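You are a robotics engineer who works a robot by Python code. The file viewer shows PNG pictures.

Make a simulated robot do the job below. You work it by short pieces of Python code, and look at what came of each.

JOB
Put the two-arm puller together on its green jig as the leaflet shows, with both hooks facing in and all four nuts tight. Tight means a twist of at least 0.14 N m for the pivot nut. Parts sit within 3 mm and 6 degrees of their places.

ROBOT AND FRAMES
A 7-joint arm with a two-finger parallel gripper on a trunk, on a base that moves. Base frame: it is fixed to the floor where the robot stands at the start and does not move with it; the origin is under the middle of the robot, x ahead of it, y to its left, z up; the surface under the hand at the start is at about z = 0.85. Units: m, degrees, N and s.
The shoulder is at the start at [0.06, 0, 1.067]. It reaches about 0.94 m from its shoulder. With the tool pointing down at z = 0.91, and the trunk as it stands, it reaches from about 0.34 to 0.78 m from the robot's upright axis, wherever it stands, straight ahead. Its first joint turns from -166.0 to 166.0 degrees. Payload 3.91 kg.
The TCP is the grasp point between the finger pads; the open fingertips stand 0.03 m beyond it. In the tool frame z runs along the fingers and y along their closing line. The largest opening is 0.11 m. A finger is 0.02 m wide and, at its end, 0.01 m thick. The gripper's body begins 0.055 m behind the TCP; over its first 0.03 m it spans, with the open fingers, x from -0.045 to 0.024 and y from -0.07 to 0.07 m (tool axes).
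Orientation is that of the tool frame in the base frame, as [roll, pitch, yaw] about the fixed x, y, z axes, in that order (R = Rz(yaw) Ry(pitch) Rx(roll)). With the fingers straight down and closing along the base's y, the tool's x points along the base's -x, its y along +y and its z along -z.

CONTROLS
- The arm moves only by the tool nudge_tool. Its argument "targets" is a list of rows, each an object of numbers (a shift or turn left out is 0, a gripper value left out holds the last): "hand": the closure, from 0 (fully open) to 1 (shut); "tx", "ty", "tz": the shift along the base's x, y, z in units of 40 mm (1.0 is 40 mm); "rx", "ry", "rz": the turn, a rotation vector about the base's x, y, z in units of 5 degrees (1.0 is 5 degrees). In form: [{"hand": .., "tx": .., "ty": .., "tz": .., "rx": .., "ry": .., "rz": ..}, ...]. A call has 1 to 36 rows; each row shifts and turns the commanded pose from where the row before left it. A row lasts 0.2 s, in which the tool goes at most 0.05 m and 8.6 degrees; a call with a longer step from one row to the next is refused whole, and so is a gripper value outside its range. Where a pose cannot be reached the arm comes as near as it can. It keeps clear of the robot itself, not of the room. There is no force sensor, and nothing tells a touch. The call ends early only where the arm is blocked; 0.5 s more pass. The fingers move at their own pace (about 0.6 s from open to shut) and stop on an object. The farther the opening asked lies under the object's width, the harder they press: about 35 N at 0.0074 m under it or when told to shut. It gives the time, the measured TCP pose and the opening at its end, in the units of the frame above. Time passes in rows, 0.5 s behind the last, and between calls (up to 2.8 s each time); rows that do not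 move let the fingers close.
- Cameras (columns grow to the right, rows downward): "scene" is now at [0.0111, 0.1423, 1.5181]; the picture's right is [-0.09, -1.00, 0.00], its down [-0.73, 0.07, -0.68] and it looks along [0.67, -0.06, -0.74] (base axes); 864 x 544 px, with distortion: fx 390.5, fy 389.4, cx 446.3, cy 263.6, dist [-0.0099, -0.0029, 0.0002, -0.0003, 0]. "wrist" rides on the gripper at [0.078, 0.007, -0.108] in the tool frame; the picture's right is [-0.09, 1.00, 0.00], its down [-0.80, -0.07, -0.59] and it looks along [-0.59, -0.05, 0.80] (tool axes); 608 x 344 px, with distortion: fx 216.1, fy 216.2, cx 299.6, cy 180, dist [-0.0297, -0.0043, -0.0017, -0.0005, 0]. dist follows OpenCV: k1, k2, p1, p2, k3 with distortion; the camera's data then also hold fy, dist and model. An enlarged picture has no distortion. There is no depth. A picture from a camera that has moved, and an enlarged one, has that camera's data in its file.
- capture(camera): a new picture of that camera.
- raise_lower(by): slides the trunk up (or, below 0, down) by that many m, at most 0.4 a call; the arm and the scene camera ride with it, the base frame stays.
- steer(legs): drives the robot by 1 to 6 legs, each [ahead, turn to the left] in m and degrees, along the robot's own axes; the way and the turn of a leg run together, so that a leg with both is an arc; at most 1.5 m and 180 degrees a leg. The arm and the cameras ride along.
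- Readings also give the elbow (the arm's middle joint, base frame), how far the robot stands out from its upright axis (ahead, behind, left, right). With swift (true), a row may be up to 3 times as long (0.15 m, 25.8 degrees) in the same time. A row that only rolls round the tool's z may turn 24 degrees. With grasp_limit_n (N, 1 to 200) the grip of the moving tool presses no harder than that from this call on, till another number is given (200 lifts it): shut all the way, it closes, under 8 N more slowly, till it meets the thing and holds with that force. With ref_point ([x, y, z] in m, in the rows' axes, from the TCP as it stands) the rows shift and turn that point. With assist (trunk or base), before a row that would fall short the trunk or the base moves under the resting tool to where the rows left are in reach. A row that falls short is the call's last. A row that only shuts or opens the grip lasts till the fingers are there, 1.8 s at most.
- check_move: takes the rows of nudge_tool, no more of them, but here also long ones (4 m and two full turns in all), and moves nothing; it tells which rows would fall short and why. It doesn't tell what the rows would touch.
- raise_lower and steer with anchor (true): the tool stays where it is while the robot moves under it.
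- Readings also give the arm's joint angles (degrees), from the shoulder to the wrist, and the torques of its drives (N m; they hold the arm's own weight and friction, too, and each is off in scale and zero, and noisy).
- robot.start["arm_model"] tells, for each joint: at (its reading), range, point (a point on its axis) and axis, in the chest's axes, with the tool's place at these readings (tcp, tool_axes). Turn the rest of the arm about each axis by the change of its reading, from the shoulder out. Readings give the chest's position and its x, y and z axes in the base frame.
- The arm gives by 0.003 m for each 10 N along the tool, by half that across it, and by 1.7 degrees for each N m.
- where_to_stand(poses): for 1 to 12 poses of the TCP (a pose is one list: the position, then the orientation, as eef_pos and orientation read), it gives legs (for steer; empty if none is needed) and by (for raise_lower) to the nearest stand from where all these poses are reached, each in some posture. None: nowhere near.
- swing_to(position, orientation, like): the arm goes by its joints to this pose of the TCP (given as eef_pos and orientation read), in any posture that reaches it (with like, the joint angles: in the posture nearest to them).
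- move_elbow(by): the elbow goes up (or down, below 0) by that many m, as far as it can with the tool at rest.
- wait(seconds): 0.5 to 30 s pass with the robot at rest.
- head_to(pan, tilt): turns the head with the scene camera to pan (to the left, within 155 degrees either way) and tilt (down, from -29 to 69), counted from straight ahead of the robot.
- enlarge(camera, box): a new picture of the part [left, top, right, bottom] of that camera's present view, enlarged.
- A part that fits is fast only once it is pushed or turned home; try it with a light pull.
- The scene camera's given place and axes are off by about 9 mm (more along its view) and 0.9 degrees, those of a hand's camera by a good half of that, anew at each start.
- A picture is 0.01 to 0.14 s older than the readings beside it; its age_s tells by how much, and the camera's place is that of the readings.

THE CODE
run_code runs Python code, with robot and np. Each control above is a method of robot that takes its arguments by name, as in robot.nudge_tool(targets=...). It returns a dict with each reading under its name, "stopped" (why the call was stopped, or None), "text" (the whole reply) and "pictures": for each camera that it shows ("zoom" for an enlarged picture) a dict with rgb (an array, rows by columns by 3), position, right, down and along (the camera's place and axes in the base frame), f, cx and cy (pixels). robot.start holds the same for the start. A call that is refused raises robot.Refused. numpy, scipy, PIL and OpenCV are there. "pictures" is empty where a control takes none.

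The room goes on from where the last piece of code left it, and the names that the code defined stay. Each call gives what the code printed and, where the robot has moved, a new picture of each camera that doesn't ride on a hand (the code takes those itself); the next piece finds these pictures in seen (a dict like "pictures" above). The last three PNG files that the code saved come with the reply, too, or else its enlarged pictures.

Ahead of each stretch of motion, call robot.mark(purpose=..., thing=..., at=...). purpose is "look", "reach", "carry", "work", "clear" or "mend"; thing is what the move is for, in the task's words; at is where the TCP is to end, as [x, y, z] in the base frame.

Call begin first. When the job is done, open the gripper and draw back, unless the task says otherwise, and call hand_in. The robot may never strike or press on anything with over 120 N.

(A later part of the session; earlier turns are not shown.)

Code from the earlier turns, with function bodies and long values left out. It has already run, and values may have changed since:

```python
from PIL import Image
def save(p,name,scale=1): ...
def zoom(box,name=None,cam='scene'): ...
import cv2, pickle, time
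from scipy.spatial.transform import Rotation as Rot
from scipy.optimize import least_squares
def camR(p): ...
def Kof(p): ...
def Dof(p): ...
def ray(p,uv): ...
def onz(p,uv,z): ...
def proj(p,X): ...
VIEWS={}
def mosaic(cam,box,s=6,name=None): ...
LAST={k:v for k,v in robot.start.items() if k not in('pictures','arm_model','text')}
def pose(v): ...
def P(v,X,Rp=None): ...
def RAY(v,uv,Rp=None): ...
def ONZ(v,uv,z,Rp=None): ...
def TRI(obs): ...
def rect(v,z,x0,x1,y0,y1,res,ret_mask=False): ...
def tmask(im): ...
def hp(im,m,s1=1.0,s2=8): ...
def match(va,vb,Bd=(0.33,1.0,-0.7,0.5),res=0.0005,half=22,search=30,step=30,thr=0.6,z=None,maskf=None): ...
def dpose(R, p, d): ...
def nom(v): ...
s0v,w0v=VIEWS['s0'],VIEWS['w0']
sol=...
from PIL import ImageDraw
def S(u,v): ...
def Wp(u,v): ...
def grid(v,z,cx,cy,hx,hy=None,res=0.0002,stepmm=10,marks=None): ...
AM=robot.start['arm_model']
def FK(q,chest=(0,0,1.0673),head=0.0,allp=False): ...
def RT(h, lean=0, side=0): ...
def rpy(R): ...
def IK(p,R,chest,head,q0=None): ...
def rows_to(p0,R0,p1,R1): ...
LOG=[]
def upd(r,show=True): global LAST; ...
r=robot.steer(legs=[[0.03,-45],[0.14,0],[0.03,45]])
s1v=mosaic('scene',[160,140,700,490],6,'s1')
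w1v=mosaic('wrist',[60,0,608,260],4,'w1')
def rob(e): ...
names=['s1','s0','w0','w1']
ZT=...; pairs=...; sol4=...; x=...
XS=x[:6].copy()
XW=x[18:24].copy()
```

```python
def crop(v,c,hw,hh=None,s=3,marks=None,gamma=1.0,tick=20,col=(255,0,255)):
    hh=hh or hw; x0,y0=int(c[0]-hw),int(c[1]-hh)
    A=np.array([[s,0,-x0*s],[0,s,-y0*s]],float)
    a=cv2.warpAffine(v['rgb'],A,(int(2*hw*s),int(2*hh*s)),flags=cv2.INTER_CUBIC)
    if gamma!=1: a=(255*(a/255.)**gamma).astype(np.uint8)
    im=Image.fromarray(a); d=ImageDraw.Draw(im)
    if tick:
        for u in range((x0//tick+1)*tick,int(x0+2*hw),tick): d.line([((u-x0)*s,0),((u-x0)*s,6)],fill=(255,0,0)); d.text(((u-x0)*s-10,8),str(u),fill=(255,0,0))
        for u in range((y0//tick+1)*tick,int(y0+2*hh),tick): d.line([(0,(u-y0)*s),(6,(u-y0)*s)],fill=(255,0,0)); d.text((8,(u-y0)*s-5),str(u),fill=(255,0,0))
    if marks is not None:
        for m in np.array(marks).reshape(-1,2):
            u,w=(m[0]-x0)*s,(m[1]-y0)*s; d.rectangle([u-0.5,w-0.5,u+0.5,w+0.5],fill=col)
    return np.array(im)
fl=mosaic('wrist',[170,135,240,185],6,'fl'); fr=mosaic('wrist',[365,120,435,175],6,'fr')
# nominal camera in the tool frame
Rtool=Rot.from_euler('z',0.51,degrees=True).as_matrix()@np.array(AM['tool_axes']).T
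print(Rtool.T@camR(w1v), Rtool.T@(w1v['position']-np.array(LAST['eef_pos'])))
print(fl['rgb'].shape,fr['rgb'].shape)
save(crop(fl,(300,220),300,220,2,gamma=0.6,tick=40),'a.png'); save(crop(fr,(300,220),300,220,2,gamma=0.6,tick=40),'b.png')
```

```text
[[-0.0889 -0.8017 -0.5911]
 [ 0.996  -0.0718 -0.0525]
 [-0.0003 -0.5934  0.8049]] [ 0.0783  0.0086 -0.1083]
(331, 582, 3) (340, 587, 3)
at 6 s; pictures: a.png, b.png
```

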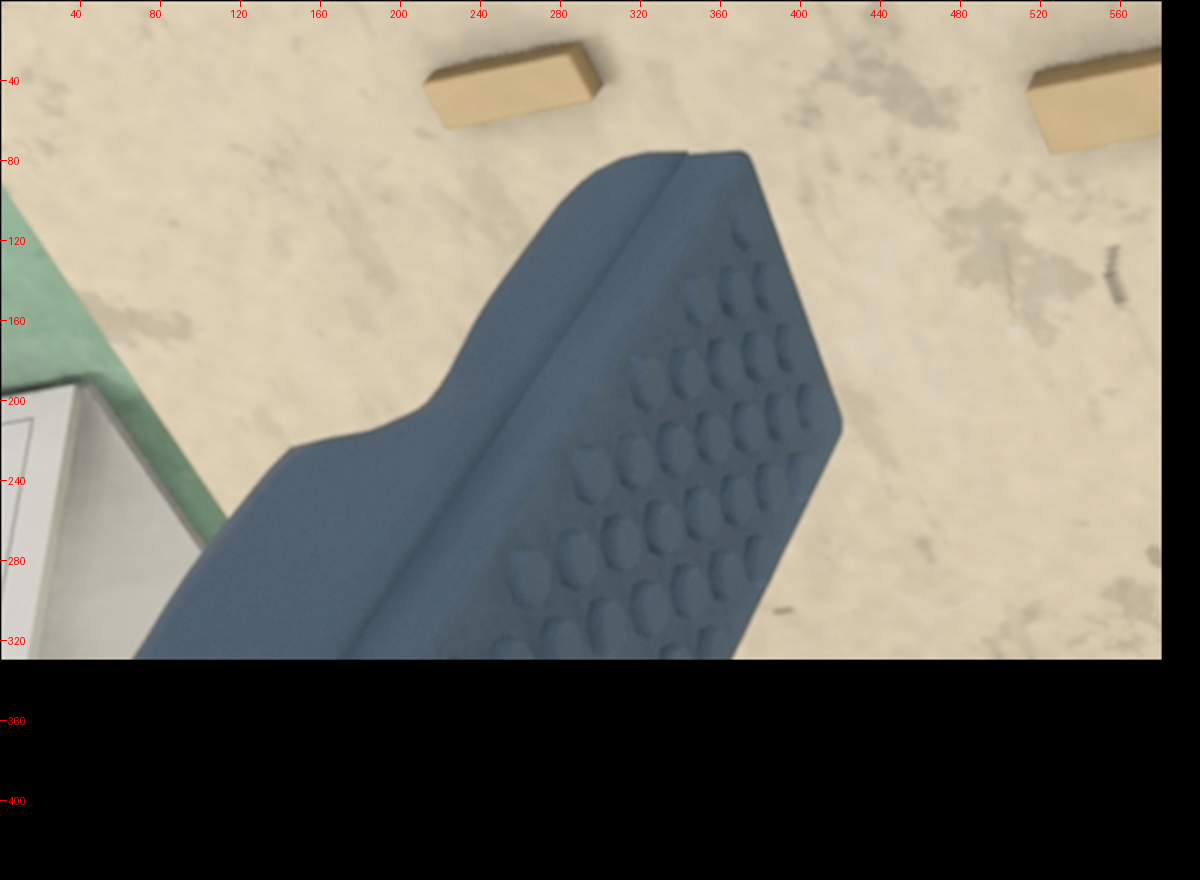

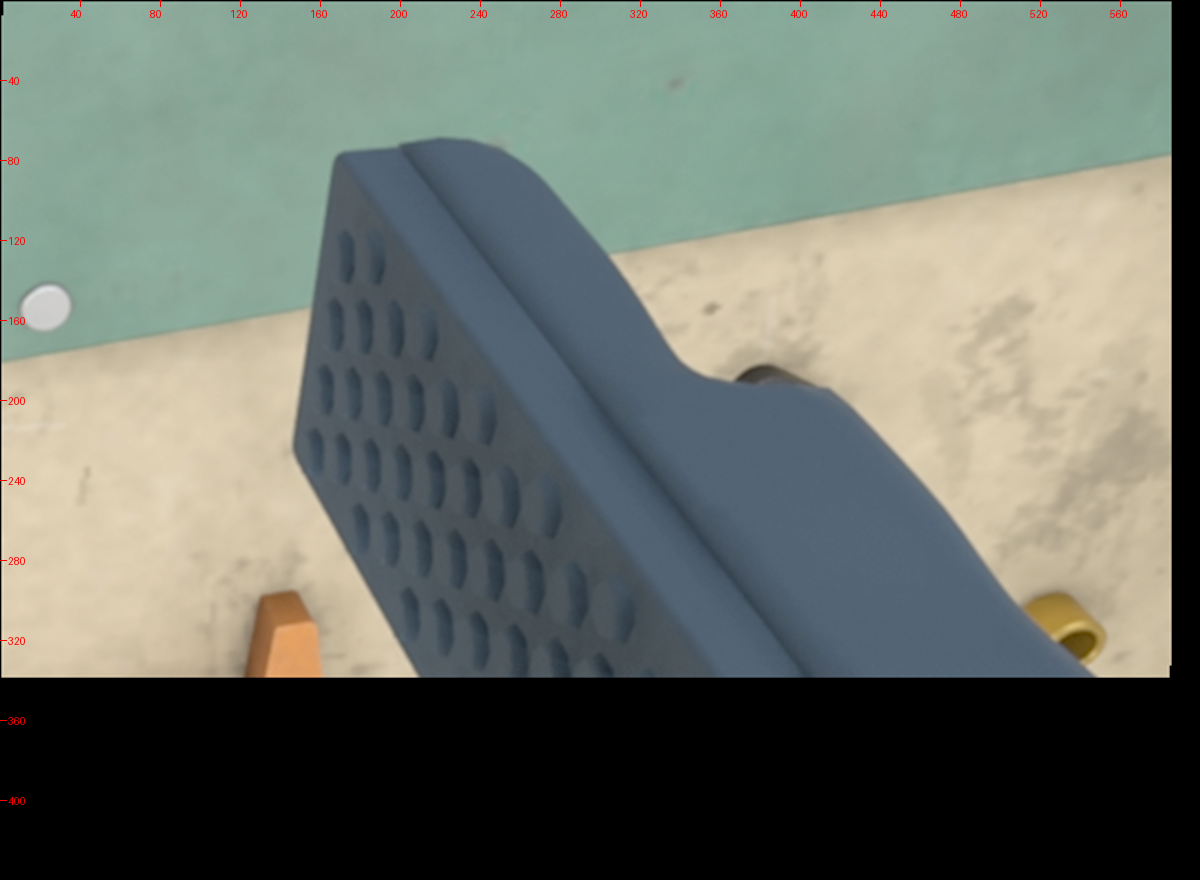

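```python
RC0=Rtool.T@camR(w1v); PC0=np.array([0.078,0.007,-0.108])
FOBS=[(fl,(373.5,75),1,-1,0.11),(fl,(422.5,213),-1,-1,0.11),(fr,(168,76.5),1,1,0.11),(fr,(146,224),-1,1,0.11)]
def fres(x):
    Rp=dpose(RC0,PC0,x[:6]); o=[]
    for v,uv,sx,sy,w in FOBS: o+=list((P(v,[sx*x[6],sy*w/2,0.03],Rp)-uv)/0.7)
    return np.r_[o,(x[:3]-XW[:3])/np.radians(0.15)]
s=least_squares(fres,np.r_[XW,0.01],x_scale=0.001); print(np.degrees(s.x[:3]),s.x[3:]*1000,s.fun)
RC,PC=dpose(RC0,PC0,s.x[:6]); print(PC)
# jig pins: triangulate top centres from the two top-down pictures
def g2w(c,r,cx,cy,hx,hy,res,z): return np.array([cx+hx-r*res,cy+hy-c*res,z])
pa=[(415,280),(262,352),(169,471),(135,638),(289,565),(382,446),(708,244),(874,276),(993,371),(1066,524),(900,491),(781,398),(981,871),(1167,848)]
pb=[(408,286),(256,358),(162,478),(128,644),(282,572),(375,453),(703,250),(869,284),(988,377),(1060,530),(894,497),(775,404),(943,904),(1129,881)]
PINS=[]
for a,b in zip(pa,pb):
    X,e=TRI([(s1v,P(s1v,g2w(*a,0.62,-0.115,0.1,0.13,0.0002,ZT+0.015))),(w1v,P(w1v,g2w(*b,0.62,-0.115,0.1,0.13,0.0002,ZT+0.015)))]); PINS.append(X); print((X-[0,0,ZT])*1000,e)
PINS=np.array(PINS)
save(np.hstack([grid(v,ZT+0.005,0.815,-0.075,0.06,0.05,0.0002) for v in (s1v,s0v)]),'a.png')
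save(np.hstack([grid(v,ZT+0.005,0.57,0.30,0.06,0.05,0.0002) for v in (s1v,s0v,w0v)]),'b.png')
```

```text
[-0.478   0.1238  0.0663] [0.1072 0.4488 6.2547 9.4587] [ 0.4023  0.4398 -0.4263 -0.4314 -0.3129 -0.5827  0.3313  0.5884 -0.1548  0.22   -0.0951]
[ 0.0739  0.0067 -0.1032]
[662.1166 -67.7639  17.2215] [0.1295 0.1295]
[647.916  -37.3116  16.9577] [0.1753 0.1753]
[623.9614 -18.7677  17.243 ] [0.1984 0.1984]
[590.8823 -11.964   17.0886] [0.1107 0.1107]
[605.2333 -42.6773  17.2692] [0.1816 0.1816]
[628.9071 -61.2047  17.3122] [0.1877 0.1877]
[ 669.4837 -126.2658   16.8719] [0.2074 0.2074]
[ 662.7249 -159.3431   17.171 ] [0.3441 0.3441]
[ 644.1308 -183.0704   16.9645] [0.1809 0.1809]
[ 613.5375 -197.5191   17.2089] [0.1047 0.1047]
[ 620.1362 -164.4545   17.1491] [0.1221 0.1221]
[ 638.674  -140.7456   17.1157] [0.1406 0.1406]
[ 538.3239 -177.4953   27.3594] [0.0907 0.0907]
[ 542.6876 -213.7924   27.7434] [0.0037 0.0037]
at 6 s; pictures: a.png, b.png
```

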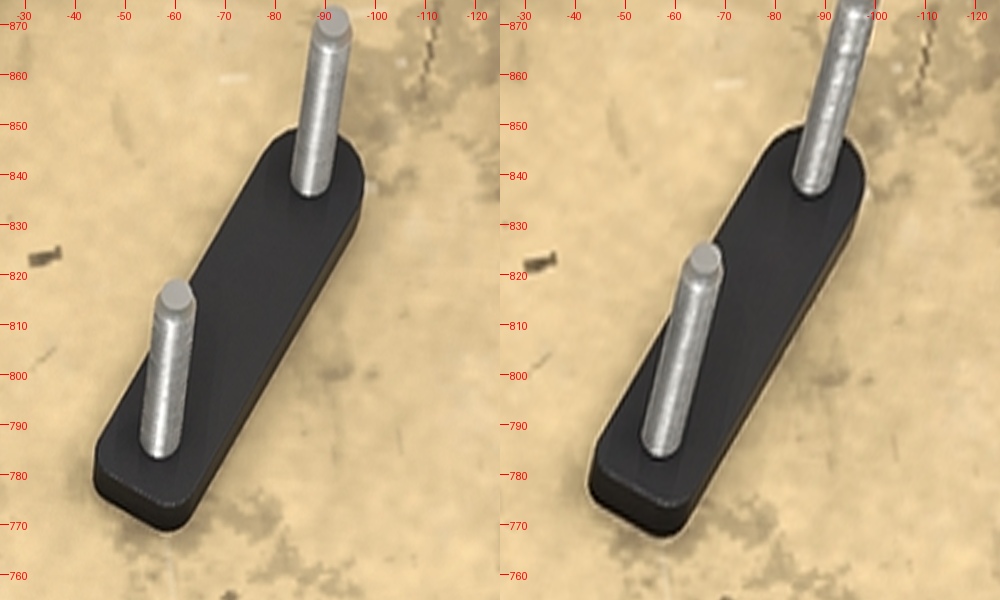

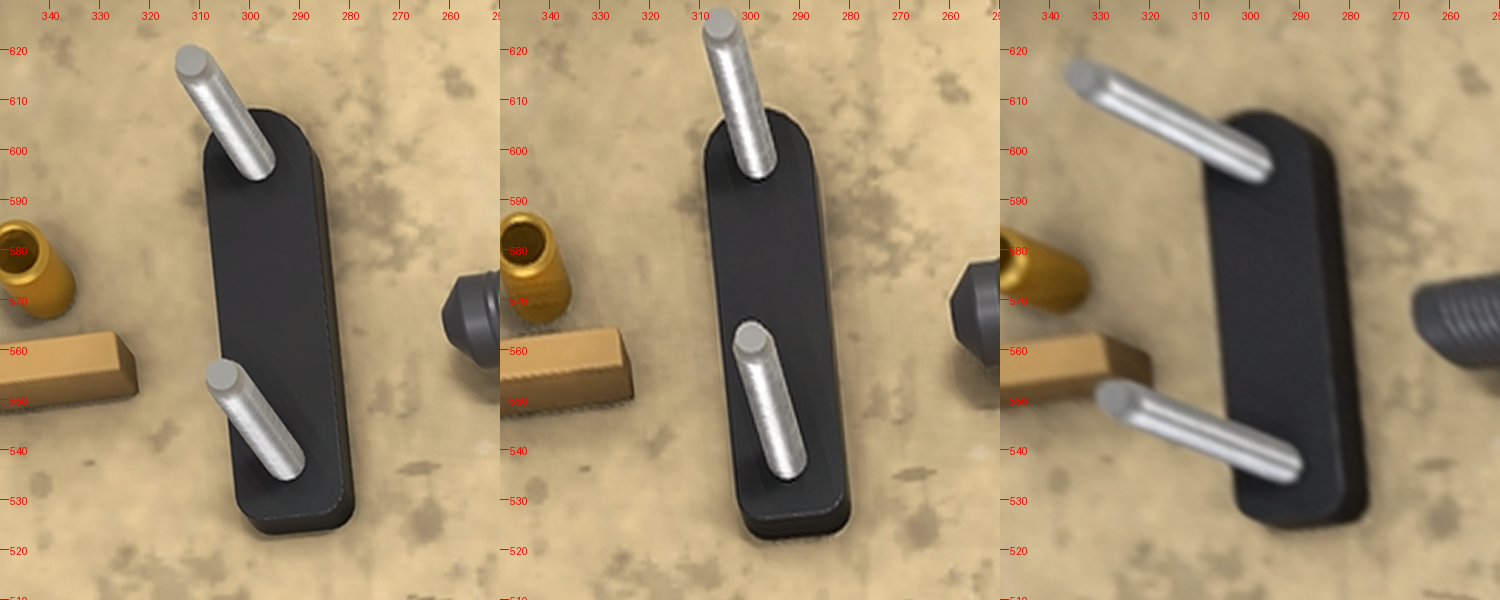

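```python
CMD={'p':np.array(LAST['eef_pos'],float),'R':Rtool.copy(),'w':0.11}
U_,_,V_=np.linalg.svd(CMD['R']); CMD['R']=U_@V_
from scipy.spatial.transform import Slerp
def hand_of(w): return float(np.clip(1-w/0.11,0,1))
def plan(wps,vmax=0.042,wmax=7.8,vend=0.004,vstart=0.008,acc=0.012,blend=0.03):
    """wps: list of (p,R); returns list of (p,R,frac) per row"""
    Ps=[CMD['p']]+[np.array(w[0],float) for w in wps]; Rs=[CMD['R']]+[w[1] for w in wps]
    L=[max(np.linalg.norm(Ps[i+1]-Ps[i]),np.degrees(Rot.from_matrix(Rs[i+1]@Rs[i].T).magnitude())*vmax/wmax,1e-6) for i in range(len(wps))]
    Sx=np.r_[0,np.cumsum(L)]; sl=Slerp(Sx,Rot.from_matrix(Rs)); Ps=np.array(Ps)
    def lin(s): return np.array([np.interp(s,Sx,Ps[:,j]) for j in range(3)])
    def at(s):
        for i in range(1,len(Sx)-1):
            b=min(blend,L[i-1]/2,L[i]/2)
            if abs(s-Sx[i])<b:
                t=(s-Sx[i]+b)/(2*b); return (1-t)**2*lin(Sx[i]-b)+2*t*(1-t)*Ps[i]+t*t*lin(Sx[i]+b)
        return lin(s)
    tot=Sx[-1]
    for n in range(1,200):
        k=np.arange(n); v=np.minimum(np.minimum(vstart+acc*k,vend+acc*k[::-1]),vmax)
        if v.sum()>=tot: break
    ss=np.minimum(np.cumsum(v)*tot/v.sum(),tot); ss[-1]=tot
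    return [(at(s),sl([s]).as_matrix()[0],s/tot) for s in ss]
def send(rows,show=True,**kw):
    r=None
    for i in range(0,len(rows),36):
        r=robot.nudge_tool(targets=rows[i:i+36],**kw)
        if r['stopped']: print('STOPPED',r['text']); break
    upd(r,False); LAST['cmd_p']=CMD['p'].copy(); LAST['cmd_R']=CMD['R'].copy(); LOG[-1]=dict(LAST)
    if show:
        Rr=Rot.from_euler('xyz',LAST['orientation'],degrees=True).as_matrix()
        print('t',LAST['t'],'read-cmd mm',((np.array(LAST['eef_pos'])-CMD['p'])*1000).round(1),'deg',Rot.from_matrix(Rr@CMD['R'].T).as_rotvec(degrees=True).round(2),'w',LAST['width'],'q',LAST['joint angles'],'tq',LAST['joint torques'],'chest',LAST['chest position'])
    return r
def mkrows(path,w=None,wspan=(0.0,0.8)):
    rows=[]; w0=CMD['w']
    for p,R,fr in path:
        row=rows_to(CMD['p'],CMD['R'],p,R); CMD['p'],CMD['R']=np.array(p),R
        if w is not None and fr>=wspan[0]: row['hand']=hand_of(w)
        rows.append(row)
    if w is not None: CMD['w']=w
    return rows
def go(wps,w=None,wspan=(0,0.8),pre=None,post=None,kw=None,check=True,**k):
    keep=dict(CMD)
    rows=(pre or [])+mkrows(plan(wps,**k),w,wspan)+(post or [])
    if check and len(rows)<=36:
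        c=robot.check_move(targets=rows)
        if 'every row is in reach' not in c['text']:
            CMD.update(keep); raise RuntimeError(c['text'])
    return send(rows,**(kw or {}))
def mark(purpose,thing,at): robot.mark(purpose=purpose,thing=thing,at=[round(float(a),4) for a in at])
mark('reach','studded link (right)',[0.8133,-0.0723,0.882])
r=go([([0.80,-0.085,0.99],RT(-29.9)),([0.8133,-0.0723,0.935],RT(-29.9))],w=0.045)
print(r['pictures'].keys())
w2v=mosaic('wrist',[100,10,520,230],5,'w2'); save(w2v,'a.png',0.6)
print(w2v['position'],LAST['eef_pos'])
```

```text
t 8.9 read-cmd mm [-2.2  0.   0.6] deg [ 0.14  0.04 -0.4 ] w 0.0448 q [-3.2, 44.3, 1.3, 81.0, -0.9, 54.6, 35.3] tq [-0.13, -25.45, -1.6, -6.77, 0.07, -0.26, 0.12] chest [0.1546, -0.1204, 1.0673]
dict_keys([])
[ 0.7482 -0.0273  1.0437] [0.8111, -0.0723, 0.9356]
at 9 s; pictures: scene, a.png
```

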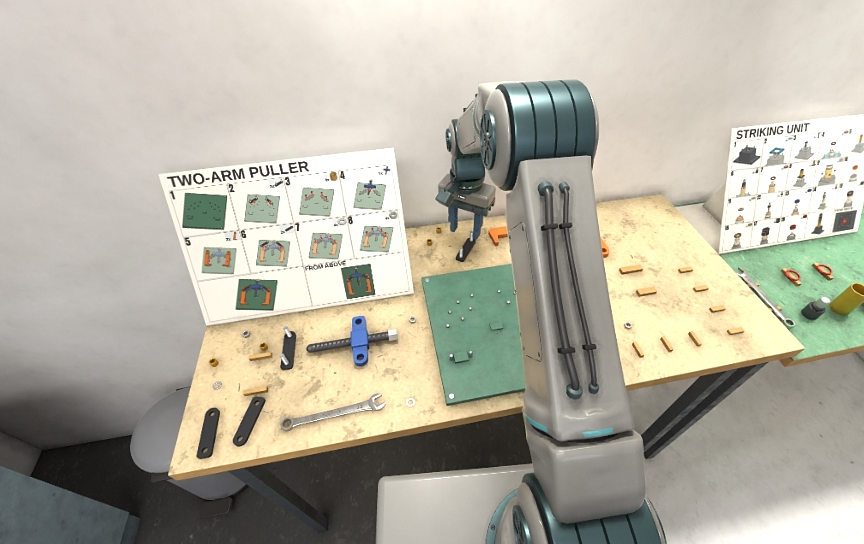

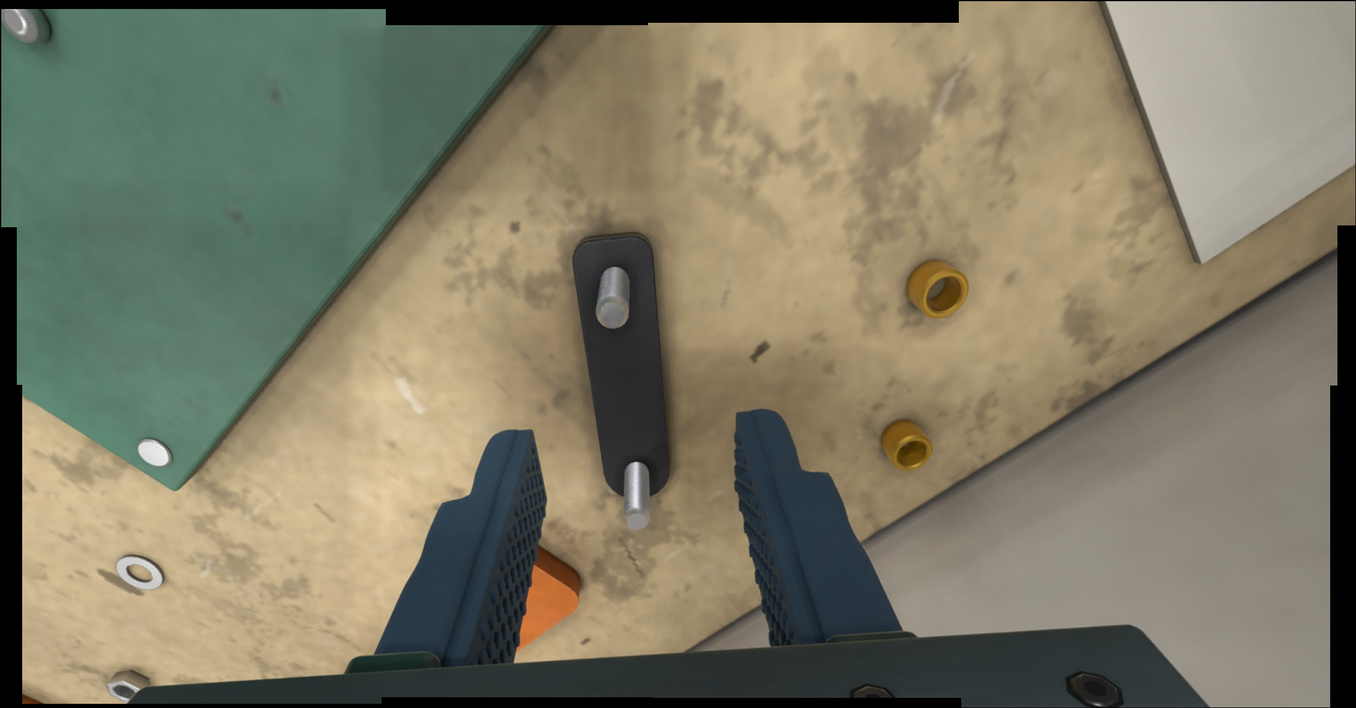

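```python
def locate(v,init=None,refs=('s1',),rad=0.2,search=24,center=None,quiet=False,step=16):
    if init is None: init=dpose(*nom(v),XW if v['cam']=='wrist' else XS)
    v['R'],v['p']=init
    c=center if center is not None else ONZ(v,(v['rgb'].shape[1]/2,v['rgb'].shape[0]/2),ZT)
    Bd=(c[0]-rad,c[0]+rad,c[1]-rad,c[1]+rad)
    for it in range(3):
        X=[];U=[]
        for rn in refs:
            ua,ub=match(VIEWS[rn],v,Bd,search=search if it==0 else 4,step=step,half=18,thr=0.6 if it==0 else 0.7)
            if len(ua): X.append(ONZ(VIEWS[rn],ua,ZT)); U.append(ub)
        X=np.vstack(X);U=np.vstack(U); R0,p0=v['R'],v['p']
        sg=np.clip(0.00008*v['f']/np.linalg.norm(X-p0,axis=1),0.15,2)[:,None]
        if it==0:
            s=least_squares(lambda d: ((P(v,X,dpose(R0,p0,d))-U)/sg).ravel(),np.zeros(6),x_scale=0.001,loss='soft_l1'); d0=s.x
        else: d0=np.zeros(6)
        s=least_squares(lambda d: ((P(v,X,dpose(R0,p0,d))-U)/sg).ravel(),d0,x_scale=0.001,loss='cauchy')
        v['R'],v['p']=dpose(R0,p0,s.x)
    v['X'],v['U'],v['sg']=X,U,sg
    e=(ONZ(v,U,ZT)-X)[:,:2]*1000
    cov=np.linalg.inv(s.jac.T@s.jac)
    if not quiet: print('located n',len(X),'med err mm',np.median(np.abs(e),axis=0).round(3),'sd',(np.sqrt(np.diag(cov))*1000).round(2))
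    return v
locate(w2v)
d=np.r_[Rot.from_matrix(camR(w2v).T@w2v['R']).as_rotvec(degrees=True),camR(w2v).T@(w2v['p']-w2v['position'])*1000]; print(d)
f2=mosaic('wrist',[255,128,350,182],6,'f2')
save(crop(f2,(310,170),310,170,2.4,gamma=0.6,tick=20),'a.png')
s2v=mosaic('scene',[400,175,535,260],6,'s2'); save(s2v,'b.png',1.6); print(s2v['position'],s1v['position'],s2v['along'],s1v['along'])
```

```text
located n 260 med err mm [0.04  0.033] sd [0.34 0.16 0.1  0.04 0.08 0.02]
[-0.3969  0.0384  0.1852  3.5664  0.8893 -1.826 ]
[0.1643 0.0218 1.5181] [0.1644 0.0216 1.5181] [ 0.6736 -0.0546 -0.737 ] [ 0.6736 -0.0541 -0.7371]
at 9 s; pictures: a.png, b.png
```

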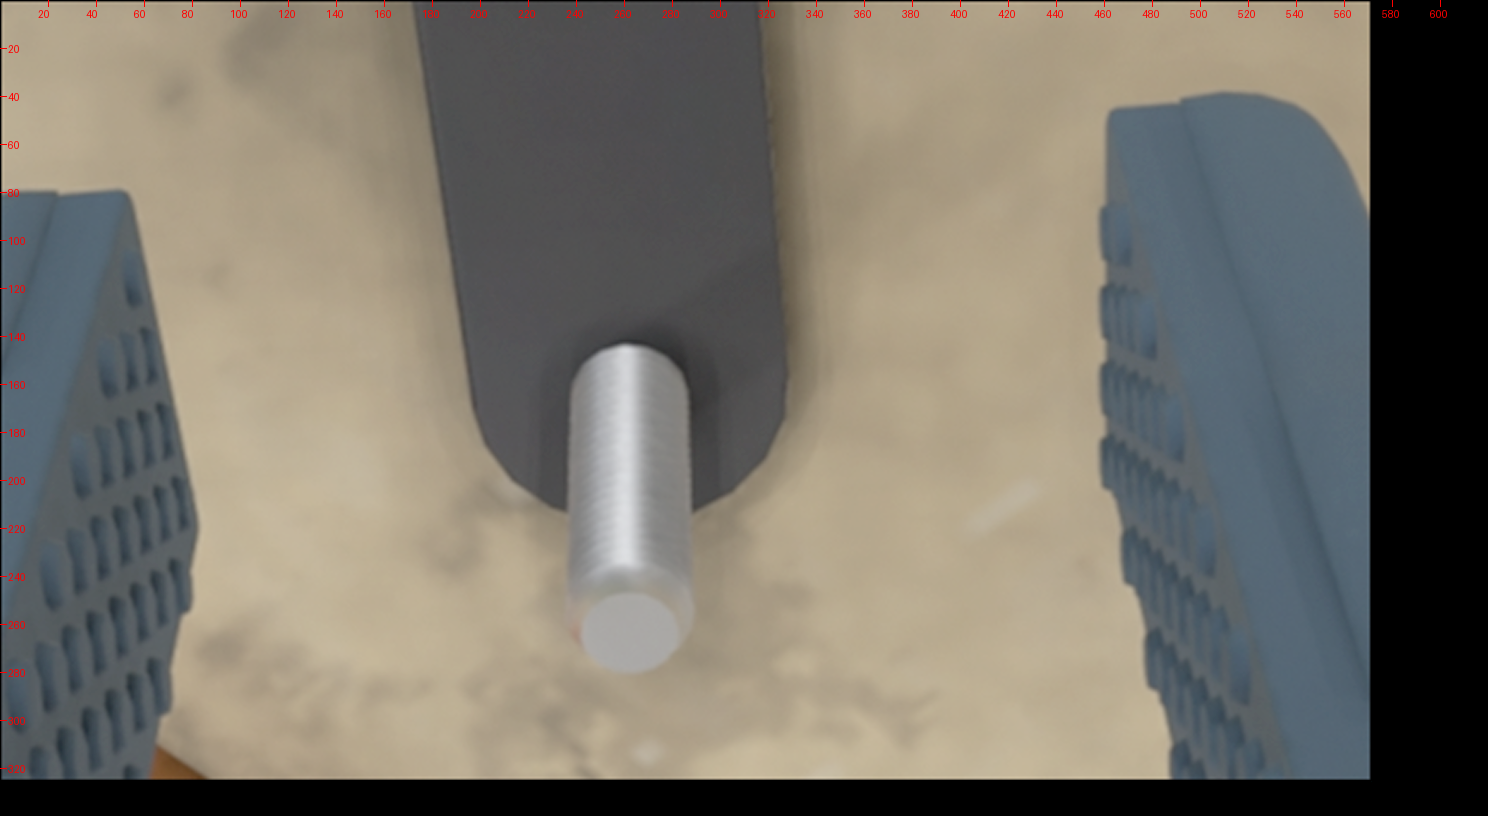

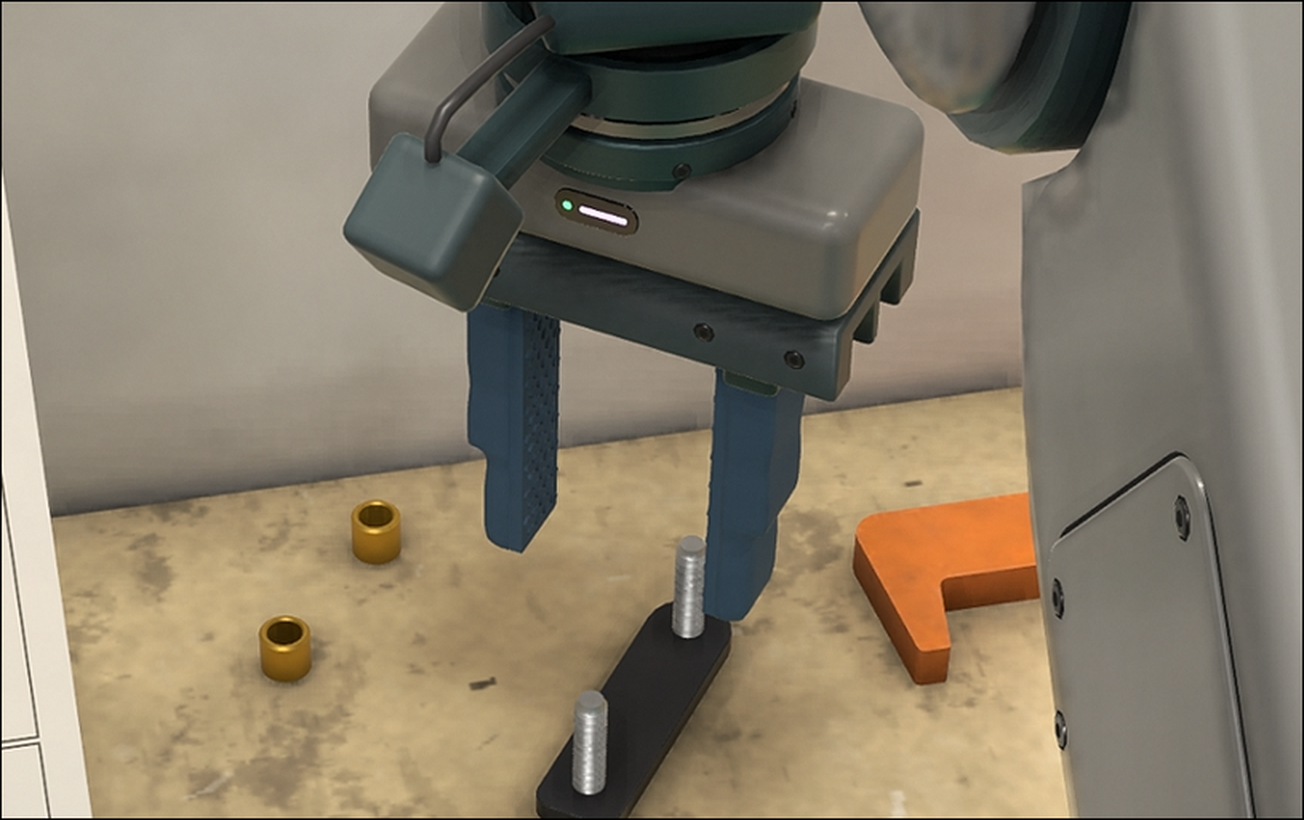

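```python
locate(s2v,init=pose(s1v),rad=0.12,search=8,center=[0.83,-0.04]); print((s2v['p']-s1v['p'])*1000,Rot.from_matrix(s2v['R']@s1v['R'].T).as_rotvec(degrees=True))
FOBS=FOBS[:4]+[(f2,(54,78.5),1,-1,0.0449),(f2,(83,220),-1,-1,0.0449),(f2,(461.5,45.5),1,1,0.0449)]
XWr=np.radians([-0.43,0.08,0.11])
def fres(x,use_scene=True):
    Rp=dpose(RC0,PC0,x[:6]); o=[]
    for v,uv,sx,sy,w in FOBS: o+=list((P(v,[sx*x[6],sy*(w/2+x[7]),0.03],Rp)-uv)/0.7)
    Rt=w2v['R']@Rp[0].T; pt=w2v['p']-Rt@Rp[1]
    so=np.r_[P(s2v,pt+Rt@[x[6],0.0449/2+x[7],0.03])-np.array([522,553.5])/1.6,P(s2v,pt+Rt@[-x[6],0.0449/2+x[7],0.03])-np.array([557,503])/1.6]
    return np.r_[o,(x[:3]-XWr)/np.radians(0.1),so/(0.7 if use_scene else 1000)]
for us in (False,True):
    s=least_squares(fres,np.r_[XW,0.01,0],x_scale=0.001,args=(us,)); print(np.degrees(s.x[:3]),s.x[3:]*1000,fres(s.x).round(1))
    RC,PC=dpose(RC0,PC0,s.x[:6]); print(PC)
def tool(v):
    Rt=v['R']@RC.T; return v['p']-Rt@PC,Rt
for n in ('w0','w1','w2'):
    v=VIEWS[n]; pt,Rt=tool(v); rd=v['rd']
    Rr=camR(v)@RC0.T
    print(n,pt,'tool-read',(pt-rd['eef_pos'])*1000,'tool-camread',(pt-(v['position']-Rr@PC0))*1000,Rot.from_matrix(Rt@Rr.T).as_rotvec(degrees=True))
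```

```text
located n 169 med err mm [0.025 0.025] sd [0.35 0.36 0.11 0.34 0.33 0.13]
[ 0.1833 -0.4635 -0.0475] [ 0.0444  0.0054 -0.0348]
[-0.4391  0.1223  0.0642] [0.1061 0.8612 3.8702 9.6234 0.871 ] [ 0.5  0.2 -0.3 -0.3 -0.2 -0.8  0.4  0.8 -0.2  0.7  0.  -0.4 -0.2 -0.2 -0.1  0.4 -0.5 -1.6 -0.7 -2.1  0.7]
[ 0.075   0.0068 -0.1054]
[-0.4385  0.1128  0.0588] [0.148  0.8542 3.8818 9.6295 0.855 ] [ 0.5  0.2 -0.3 -0.2 -0.5 -0.8  0.1  1.  -0.2  0.7  0.  -0.2 -0.6 -0.2 -0.1  0.3 -0.5 -1.5 -0.7 -2.   0.7]
[ 0.075   0.0069 -0.1054]
w0 [ 0.4244 -0.2013  1.1977] tool-read [-4.6469  4.3855  6.0648] tool-camread [-1.8847  4.2275  5.7348] [0.0038 0.007  0.0012]
w1 [ 0.5811 -0.3189  1.1974] tool-read [-2.7136  4.401   5.3715] tool-camread [-2.3627  2.7988  5.0793] [-0.006  -0.0158 -0.0307]
w2 [ 0.8113 -0.0676  0.9402] tool-read [0.2413 4.7217 4.6237] tool-camread [-0.9377  4.6292  4.571 ] [ 0.037   0.0255 -0.1457]
at 9 s; pictures: none, as the robot has not moved
```

```python
from scipy.ndimage import map_coordinates
def circ(r,z=0,c=(0,0),n=48,a0=0,a1=360):
    a=np.radians(np.linspace(a0,a1,n,endpoint=(a1-a0)<360)); N=np.c_[np.cos(a),np.sin(a),np.zeros(n)]
    return np.c_[N*r+[c[0],c[1],z],N]
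def seg(a,b,z=0,n=20):
    a,b=np.array(a,float),np.array(b,float); t=np.linspace(0,1,n)[:,None]; d=(b-a)/np.linalg.norm(b-a)
    return np.c_[a+(b-a)*t,np.full(n,z),np.tile([d[1],-d[0],0],(n,1))]
def xf(M,x):
    R=Rot.from_euler('z',x[3],degrees=True).as_matrix(); return M[:,:3]@R.T+x[:3],M[:,3:]@R.T
def edges(v,X,N,rng,blur=1.0,pol=0):
    key=('g',blur)
    if key not in v: v[key]=cv2.GaussianBlur(np.sqrt(v['rgb'].astype(np.float32)),(0,0),blur)
    g=v[key]; n=2*int(np.ceil(rng/0.00004))+1; t=np.linspace(-rng,rng,n)
    uv=P(v,(X[:,None,:]+N[:,None,:]*t[None,:,None]).reshape(-1,3)).reshape(len(X),n,2)
    I=np.stack([map_coordinates(g[...,c],[uv[...,1],uv[...,0]],order=1,mode='nearest') for c in range(3)],-1)
    from scipy.ndimage import gaussian_filter1d
    D=gaussian_filter1d(I,1.5,axis=1,order=1,mode='nearest')
    Gm=np.linalg.norm(D,axis=2) if pol==0 else np.maximum(pol*D.sum(2),0)
    k=(Gm*np.exp(-0.5*(t/(rng*1.2))**2)).argmax(1); ok=(k>0)&(k<n-1); i=np.arange(len(X))
    H,W=g.shape[:2]; ok&=(uv[...,0].min(1)>2)&(uv[...,0].max(1)<W-3)&(uv[...,1].min(1)>2)&(uv[...,1].max(1)<H-3)
    return uv[i,k],Gm[i,k]*ok
def efit(views,M,x0,free=(0,1,3),rngs=(0.0012,0.0006,0.0003),grow=False,pol=0,quiet=False):
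    x=np.r_[np.array(x0,float),0.]; free=list(free)+([4] if grow else []); sc=np.array([.001,.001,.001,1,.001])
    Ms=M if isinstance(M,list) else [M]*len(views)
    for rng in rngs:
        ob=[]
        for v,Mv in zip(views,Ms):
            X,N=xf(Mv,x); uv,g=edges(v,X+N*x[4],N,rng,pol=pol); w=np.clip(g/max(np.percentile(g,60),1e-6),0,1); ob.append((v,uv,w,Mv))
        def f(d):
            y=x.copy(); y[free]+=d*sc[free]; o=[]
            for v,uv,w,Mv in ob:
                X,N=xf(Mv,y); o_,dd=RAY(v,uv); Q=o_+dd*((X[:,2]-o_[2])/dd[:,2])[:,None]
                o.append(w*(((Q-X)*N).sum(1)-y[4])/(rng/5))
            return np.concatenate(o)
        s=least_squares(f,np.zeros(len(free)),loss='cauchy'); x[free]+=s.x*sc[free]
    if not quiet: print('fit',(x[:2]*1000).round(2),'h',round((x[2]-ZT)*1000,2),'yaw',round(x[3],2),'grow',round(x[4]*1000,2),'med',round(float(np.median(np.abs(s.fun))*rng/5*1000),3))
    return x[:4] if not grow else x
def show(v,X,pad=30,s=None,gamma=0.7,size=700):
    uv=P(v,X).reshape(-1,2); c=(uv.min(0)+uv.max(0))/2; h=(uv.max(0)-uv.min(0))/2+pad
    return crop(v,c,h[0],h[1],s or size/2/h.max(),marks=uv,gamma=gamma,tick=0)
def hcat(ims):
    H=max(i.shape[0] for i in ims); return np.hstack([np.pad(i,((0,H-i.shape[0]),(0,4),(0,0))) for i in ims])
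def vcat(ims):
    W=max(i.shape[1] for i in ims); return np.vstack([np.pad(i,((0,4),(0,W-i.shape[1]),(0,0))) for i in ims])
a=efit([w2v,s1v,s0v],circ(0.003),[0.7872,-0.0573,ZT+0.0335,0],free=(0,1,2),grow=True)
b=efit([w2v,s1v,s0v],circ(0.003),[0.8393,-0.0873,ZT+0.0335,0],free=(0,1,2),grow=True)
LINKM=np.vstack([seg((-0.034,-0.011),(0.03,-0.011)),seg((0.03,0.011),(-0.034,0.011)),seg((-0.041,0.005),(-0.041,-0.005),n=10),circ(0.011,0,(0.03,0),16,-80,80)])
c=efit([w2v],LINKM,[0.8133,-0.0723,ZT+0.005,-29.9],grow=True)
X=np.vstack([xf(circ(0.003+a[4]),a)[0],xf(circ(0.003+b[4]),b)[0],xf(LINKM,c)[0]])
save(hcat([show(v,X,size=800) for v in (w2v,s1v)]),'a.png')
print((a+b)/2,np.linalg.norm((a-b)[:2]),np.degrees(np.arctan2(*(b-a)[[1,0]])))
pt,Rt=tool(w2v); print(Rot.from_matrix(Rt@CMD['R'].T).as_rotvec(degrees=True))
```

```text
fit [786.07 -56.76] h 34.27 yaw 0.0 grow 0.6 med 0.024
fit [838.46 -86.95] h 34.78 yaw 0.0 grow -0.03 med 0.024
fit [812.44 -72.04] h 5.0 yaw -29.8 grow 0.01 med 0.017
[ 0.8123 -0.0719  0.8882  0.      0.0003] 0.06045744789279142 -29.952348356974248
[ 0.1669 -0.0236 -0.3266]
at 9 s; pictures: a.png
```

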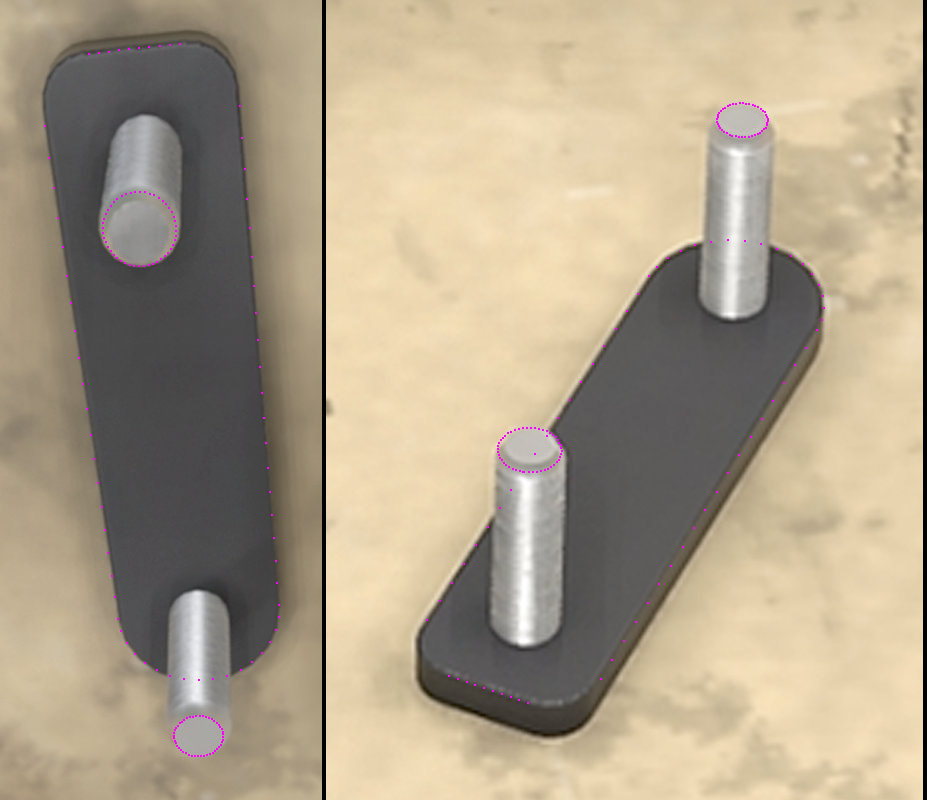

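```python
c=efit([w2v,s1v,s0v,w1v][:3],LINKM[:50],c[:4],free=(0,1,2,3),grow=True)
BIAS={'p':np.zeros(3),'R':np.eye(3)}; BL=[]
def setbias(v):
    pt,Rt=tool(v); BIAS['p']=pt-CMD['p']; BIAS['R']=Rt@CMD['R'].T
    BL.append(dict(cmd=CMD['p'].copy(),R=CMD['R'].copy(),b=BIAS['p'].copy(),r=Rot.from_matrix(BIAS['R']).as_rotvec(degrees=True),rd=dict(LAST),pt=pt,Rt=Rt))
    print('tip',((pt+Rt@[0,0,0.03]-[0,0,ZT])*1000).round(2),'head',round(head(Rt),2),'tilt',(Rt[:2,2]*57.3).round(2),'bias',(BIAS['p']*1000).round(2),BL[-1]['r'].round(2),'map-read',((pt-LAST['eef_pos'])*1000).round(1))
def head(R): return np.degrees(np.arctan2(-R[0,1],R[1,1]))
def aim(x,y,h,R):
    """fingertip midpoint at map x,y and h above the bench"""
    if np.isscalar(R): R=RT(R)
    return (np.array([x,y,ZT+h])-R@[0,0,0.03]-BIAS['p'],BIAS['R'].T@R)
setbias(w2v)
def grip(n): 
    CMD['w']=0.0; return dict(post=[dict(hand=1.0)],kw=dict(grasp_limit_n=n))
T=aim(0.8124,-0.0719,0.0015,-29.85)
mark('reach','studded link (right)',T[0])
r=go([T],vmax=0.02,vend=0.002,acc=0.007,post=[dict(hand=1.0)],kw=dict(grasp_limit_n=25)); CMD['w']=0
def look(name,box=(205,45,400,200),s=5,**k):
    v=mosaic('wrist',list(box),s,name)
    Rt=BIAS['R']@CMD['R']; pt=CMD['p']+BIAS['p']
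    k.setdefault('search',14); k.setdefault('step',12)
    locate(v,init=(Rt@RC,pt+Rt@PC),center=pt,**k); setbias(v); return v
w3v=look('w3',box=(120,20,490,205)); save(w3v,'a.png',0.7)
```

```text
fit [812.67 -72.95] h 5.25 yaw -29.82 grow 0.75 med 0.019
tip [811.35 -67.49  56.55] head -30.23 tilt [0.02 0.17] bias [-1.96  4.72  5.22] [ 0.17 -0.02 -0.33] map-read [0.2 4.7 4.6]
t 11.9 read-cmd mm [-0.2 -0.2 -0.1] deg [-0.06 -0.01 -0.28] w 0.0215 q [-3.2, 49.2, 0.9, 81.9, -1.3, 49.0, 34.8] tq [-0.2, -25.39, -2.05, -6.91, 0.14, -0.25, 0.19] chest [0.1546, -0.1205, 1.0673]
located n 229 med err mm [0.048 0.046] sd [0.52 0.24 0.14 0.04 0.08 0.02]
tip [812.67 -71.67   0.93] head -29.72 tilt [-0.01 -0.22] bias [-1.68  5.07  4.65] [-0.05 -0.01 -0.2 ] map-read [-1.5  5.2  4.8]
at 12 s; pictures: scene, a.png
```

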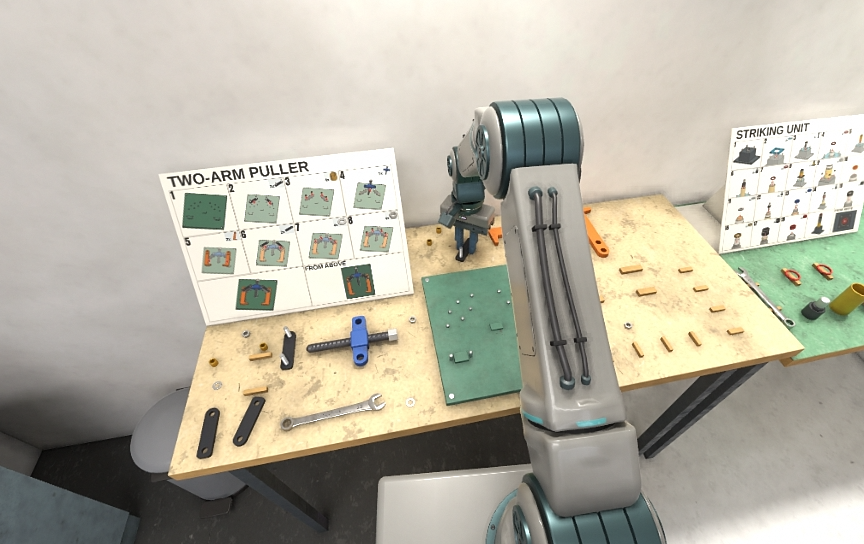

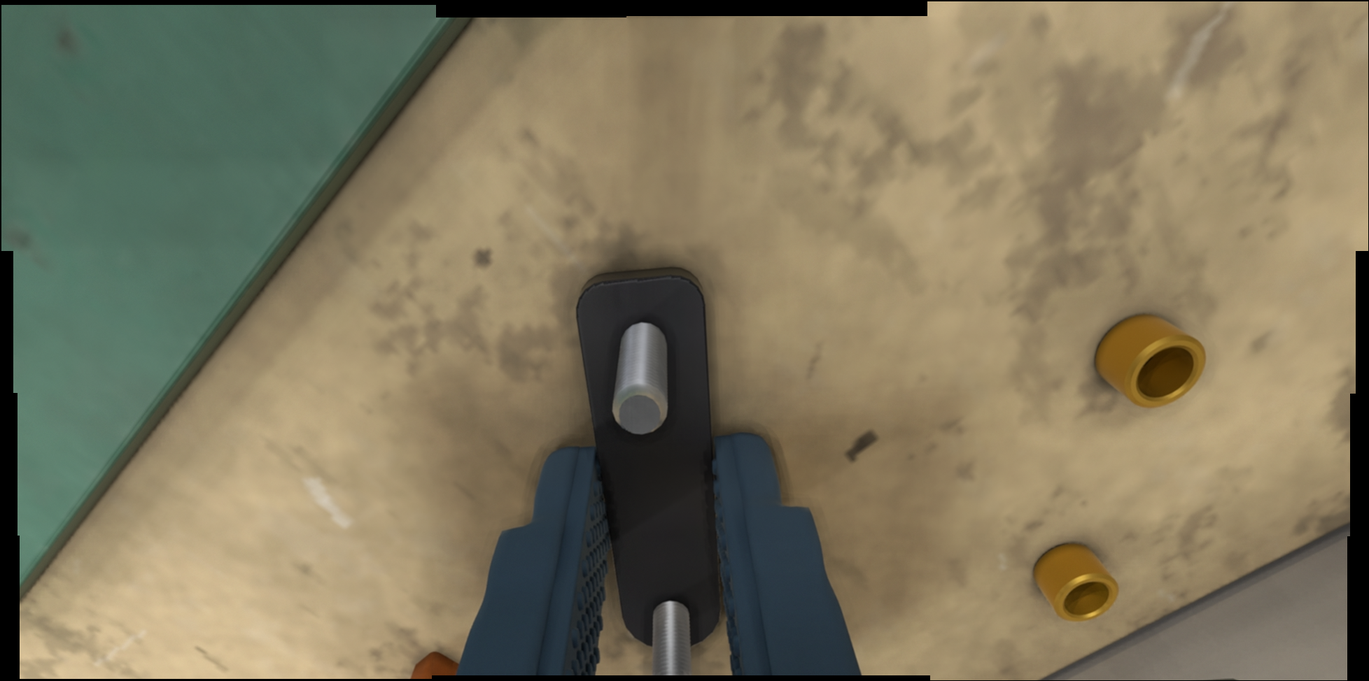

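```python
def gmask(im):
    h=cv2.cvtColor(cv2.GaussianBlur(im,(0,0),1),cv2.COLOR_RGB2HSV)
    return (h[...,0]>=62)&(h[...,0]<=84)&(h[...,1]>=45)&(h[...,1]<=125)&(h[...,2]>50)
JC=np.array([0.595,-0.1085]); JY=6.9
JR=Rot.from_euler('z',JY,degrees=True).as_matrix()
for vb in (w1v,w0v,w2v):
    ua,ub=match(s1v,vb,(0.42,0.78,-0.28,0.05),z=ZT+0.012,maskf=gmask,search=5,step=14,half=18,thr=0.6)
    Xs=np.array([TRI([(s1v,a),(vb,b)])[0] for a,b in zip(ua,ub)]); print(len(Xs),np.percentile((Xs[:,2]-ZT)*1000,[10,25,50,75,90]))
c=efit([w3v],LINKM[:50],[0.8124,-0.0719,ZT+0.006,-29.8],grow=True)
a=efit([w3v],circ(0.003),[0.7862,-0.0568,ZT+0.0348,0],rngs=(0.0006,0.0003),grow=True)
pt,Rt=tool(w3v); print('link in tool',Rt.T@(c[:3]-pt)*1000,'stud',Rt.T@(a[:3]-pt)*1000)
save(show(w3v,np.vstack([xf(circ(0.003),a)[0],xf(LINKM,c)[0]]),size=900),'a.png')
```

```text
707 [11.9203 12.0036 12.0786 12.1587 12.278 ]
794 [11.7581 11.887  12.0124 12.1637 12.3652]
68 [11.814  11.8783 11.9122 11.9509 11.9895]
fit [812.34 -71.5 ] h 6.0 yaw -29.81 grow -0.08 med 0.037
fit [786.2 -56.8] h 34.8 yaw -180.0 grow -3.0 med 0.0
link in tool [ 0.3618 -0.0381 24.9288] stud [30.3059 -0.3281 -3.9199]
at 12 s; pictures: a.png
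```

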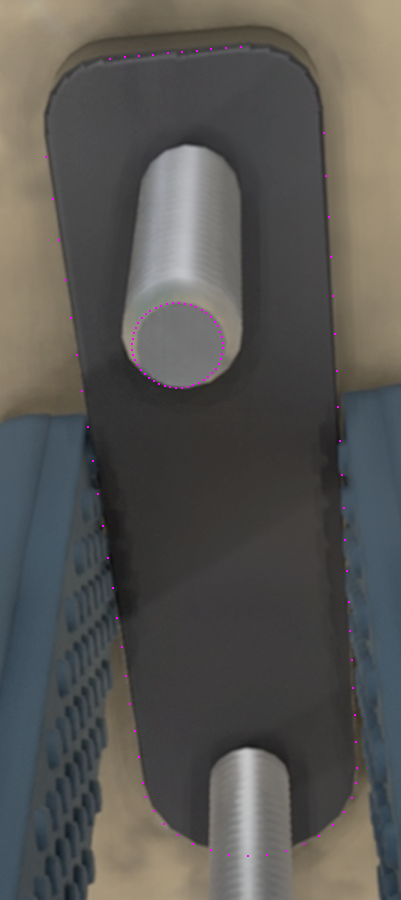

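```python
HJ=0.012
def locate(v,init=None,refs=('s1',),rad=0.2,search=24,center=None,quiet=False,step=16):
    if init is None: init=dpose(*nom(v),XW if v['cam']=='wrist' else XS)
    v['R'],v['p']=init
    c=center if center is not None else ONZ(v,(v['rgb'].shape[1]/2,v['rgb'].shape[0]/2),ZT)
    Bd=(c[0]-rad,c[0]+rad,c[1]-rad,c[1]+rad)
    for it in range(3):
        X=[];U=[];Wt=[]
        for rn in refs:
            for z,mf,wt in ((ZT,tmask,1),(ZT+HJ,gmask,1.6)):
                ua,ub=match(VIEWS[rn],v,Bd,search=search if it==0 else 4,step=step,half=18,thr=0.6 if it==0 else 0.65,z=z,maskf=mf)
                if len(ua): X.append(ONZ(VIEWS[rn],ua,z)); U.append(ub); Wt+=[wt]*len(ua)
        X=np.vstack(X);U=np.vstack(U); R0,p0=v['R'],v['p']
        sg=(np.array(Wt)*np.clip(0.00008*v['f']/np.linalg.norm(X-p0,axis=1),0.15,2))[:,None]
        f=lambda d: ((P(v,X,dpose(R0,p0,d))-U)/sg).ravel()
        d0=least_squares(f,np.zeros(6),x_scale=0.001,loss='soft_l1').x if it==0 else np.zeros(6)
        s=least_squares(f,d0,x_scale=0.001,loss='cauchy')
        v['R'],v['p']=dpose(R0,p0,s.x)
    v['X'],v['U'],v['sg']=X,U,sg
    e=(ONZ(v,U,X[:,2])-X)[:,:2]*1000
    cov=np.linalg.inv(s.jac.T@s.jac)
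    if not quiet: print('located n',len(X),'on jig',int((X[:,2]>ZT+0.005).sum()),'med err mm',np.median(np.abs(e),axis=0).round(3),'sd',(np.sqrt(np.diag(cov))*1000).round(2))
    return v
NR=np.array([0.64145,-0.1619]); NL=np.array([0.6265,-0.03995]); HR=-128.1; HL=-38.1
def tipfor(xy,hd,off):
    """fingertip xy so that a thing at tool offset off (x,y) comes to xy"""
    return np.array(xy[:2])-(RT(hd)@[off[0],off[1],0])[:2]
xy=tipfor(NR,HR,(0.00036,0))
T=aim(*xy,0.024,HR)
mark('carry','studded link (right)',aim(*xy,0.013,HR)[0])
r=go([aim(0.8124,-0.0719,0.05,-32),aim(*xy,0.055,HR+2),T])
w4v=look('w4',box=(100,10,510,205),search=24); save(w4v,'a.png',0.7)
```

```text
t 15.9 read-cmd mm [-1.8 -0.4 -0.2] deg [-0.21  0.11  0.2 ] w 0.0215 q [-12.4, 30.1, -22.9, 119.8, 20.3, 33.9, 103.5] tq [-0.3, -19.13, -3.77, -6.33, 0.13, -0.18, 0.17] chest [0.1547, -0.1205, 1.0673]
located n 501 on jig 335 med err mm [0.049 0.061] sd [0.29 0.12 0.06 0.03 0.05 0.01]
tip [ 640.83 -162.52   23.3 ] head -127.84 tilt [-0.09 -0.16] bias [-2.03  4.81  3.95] [-0.21  0.08  0.06] map-read [-0.2  5.2  4.2]
at 16 s; pictures: scene, a.png
```

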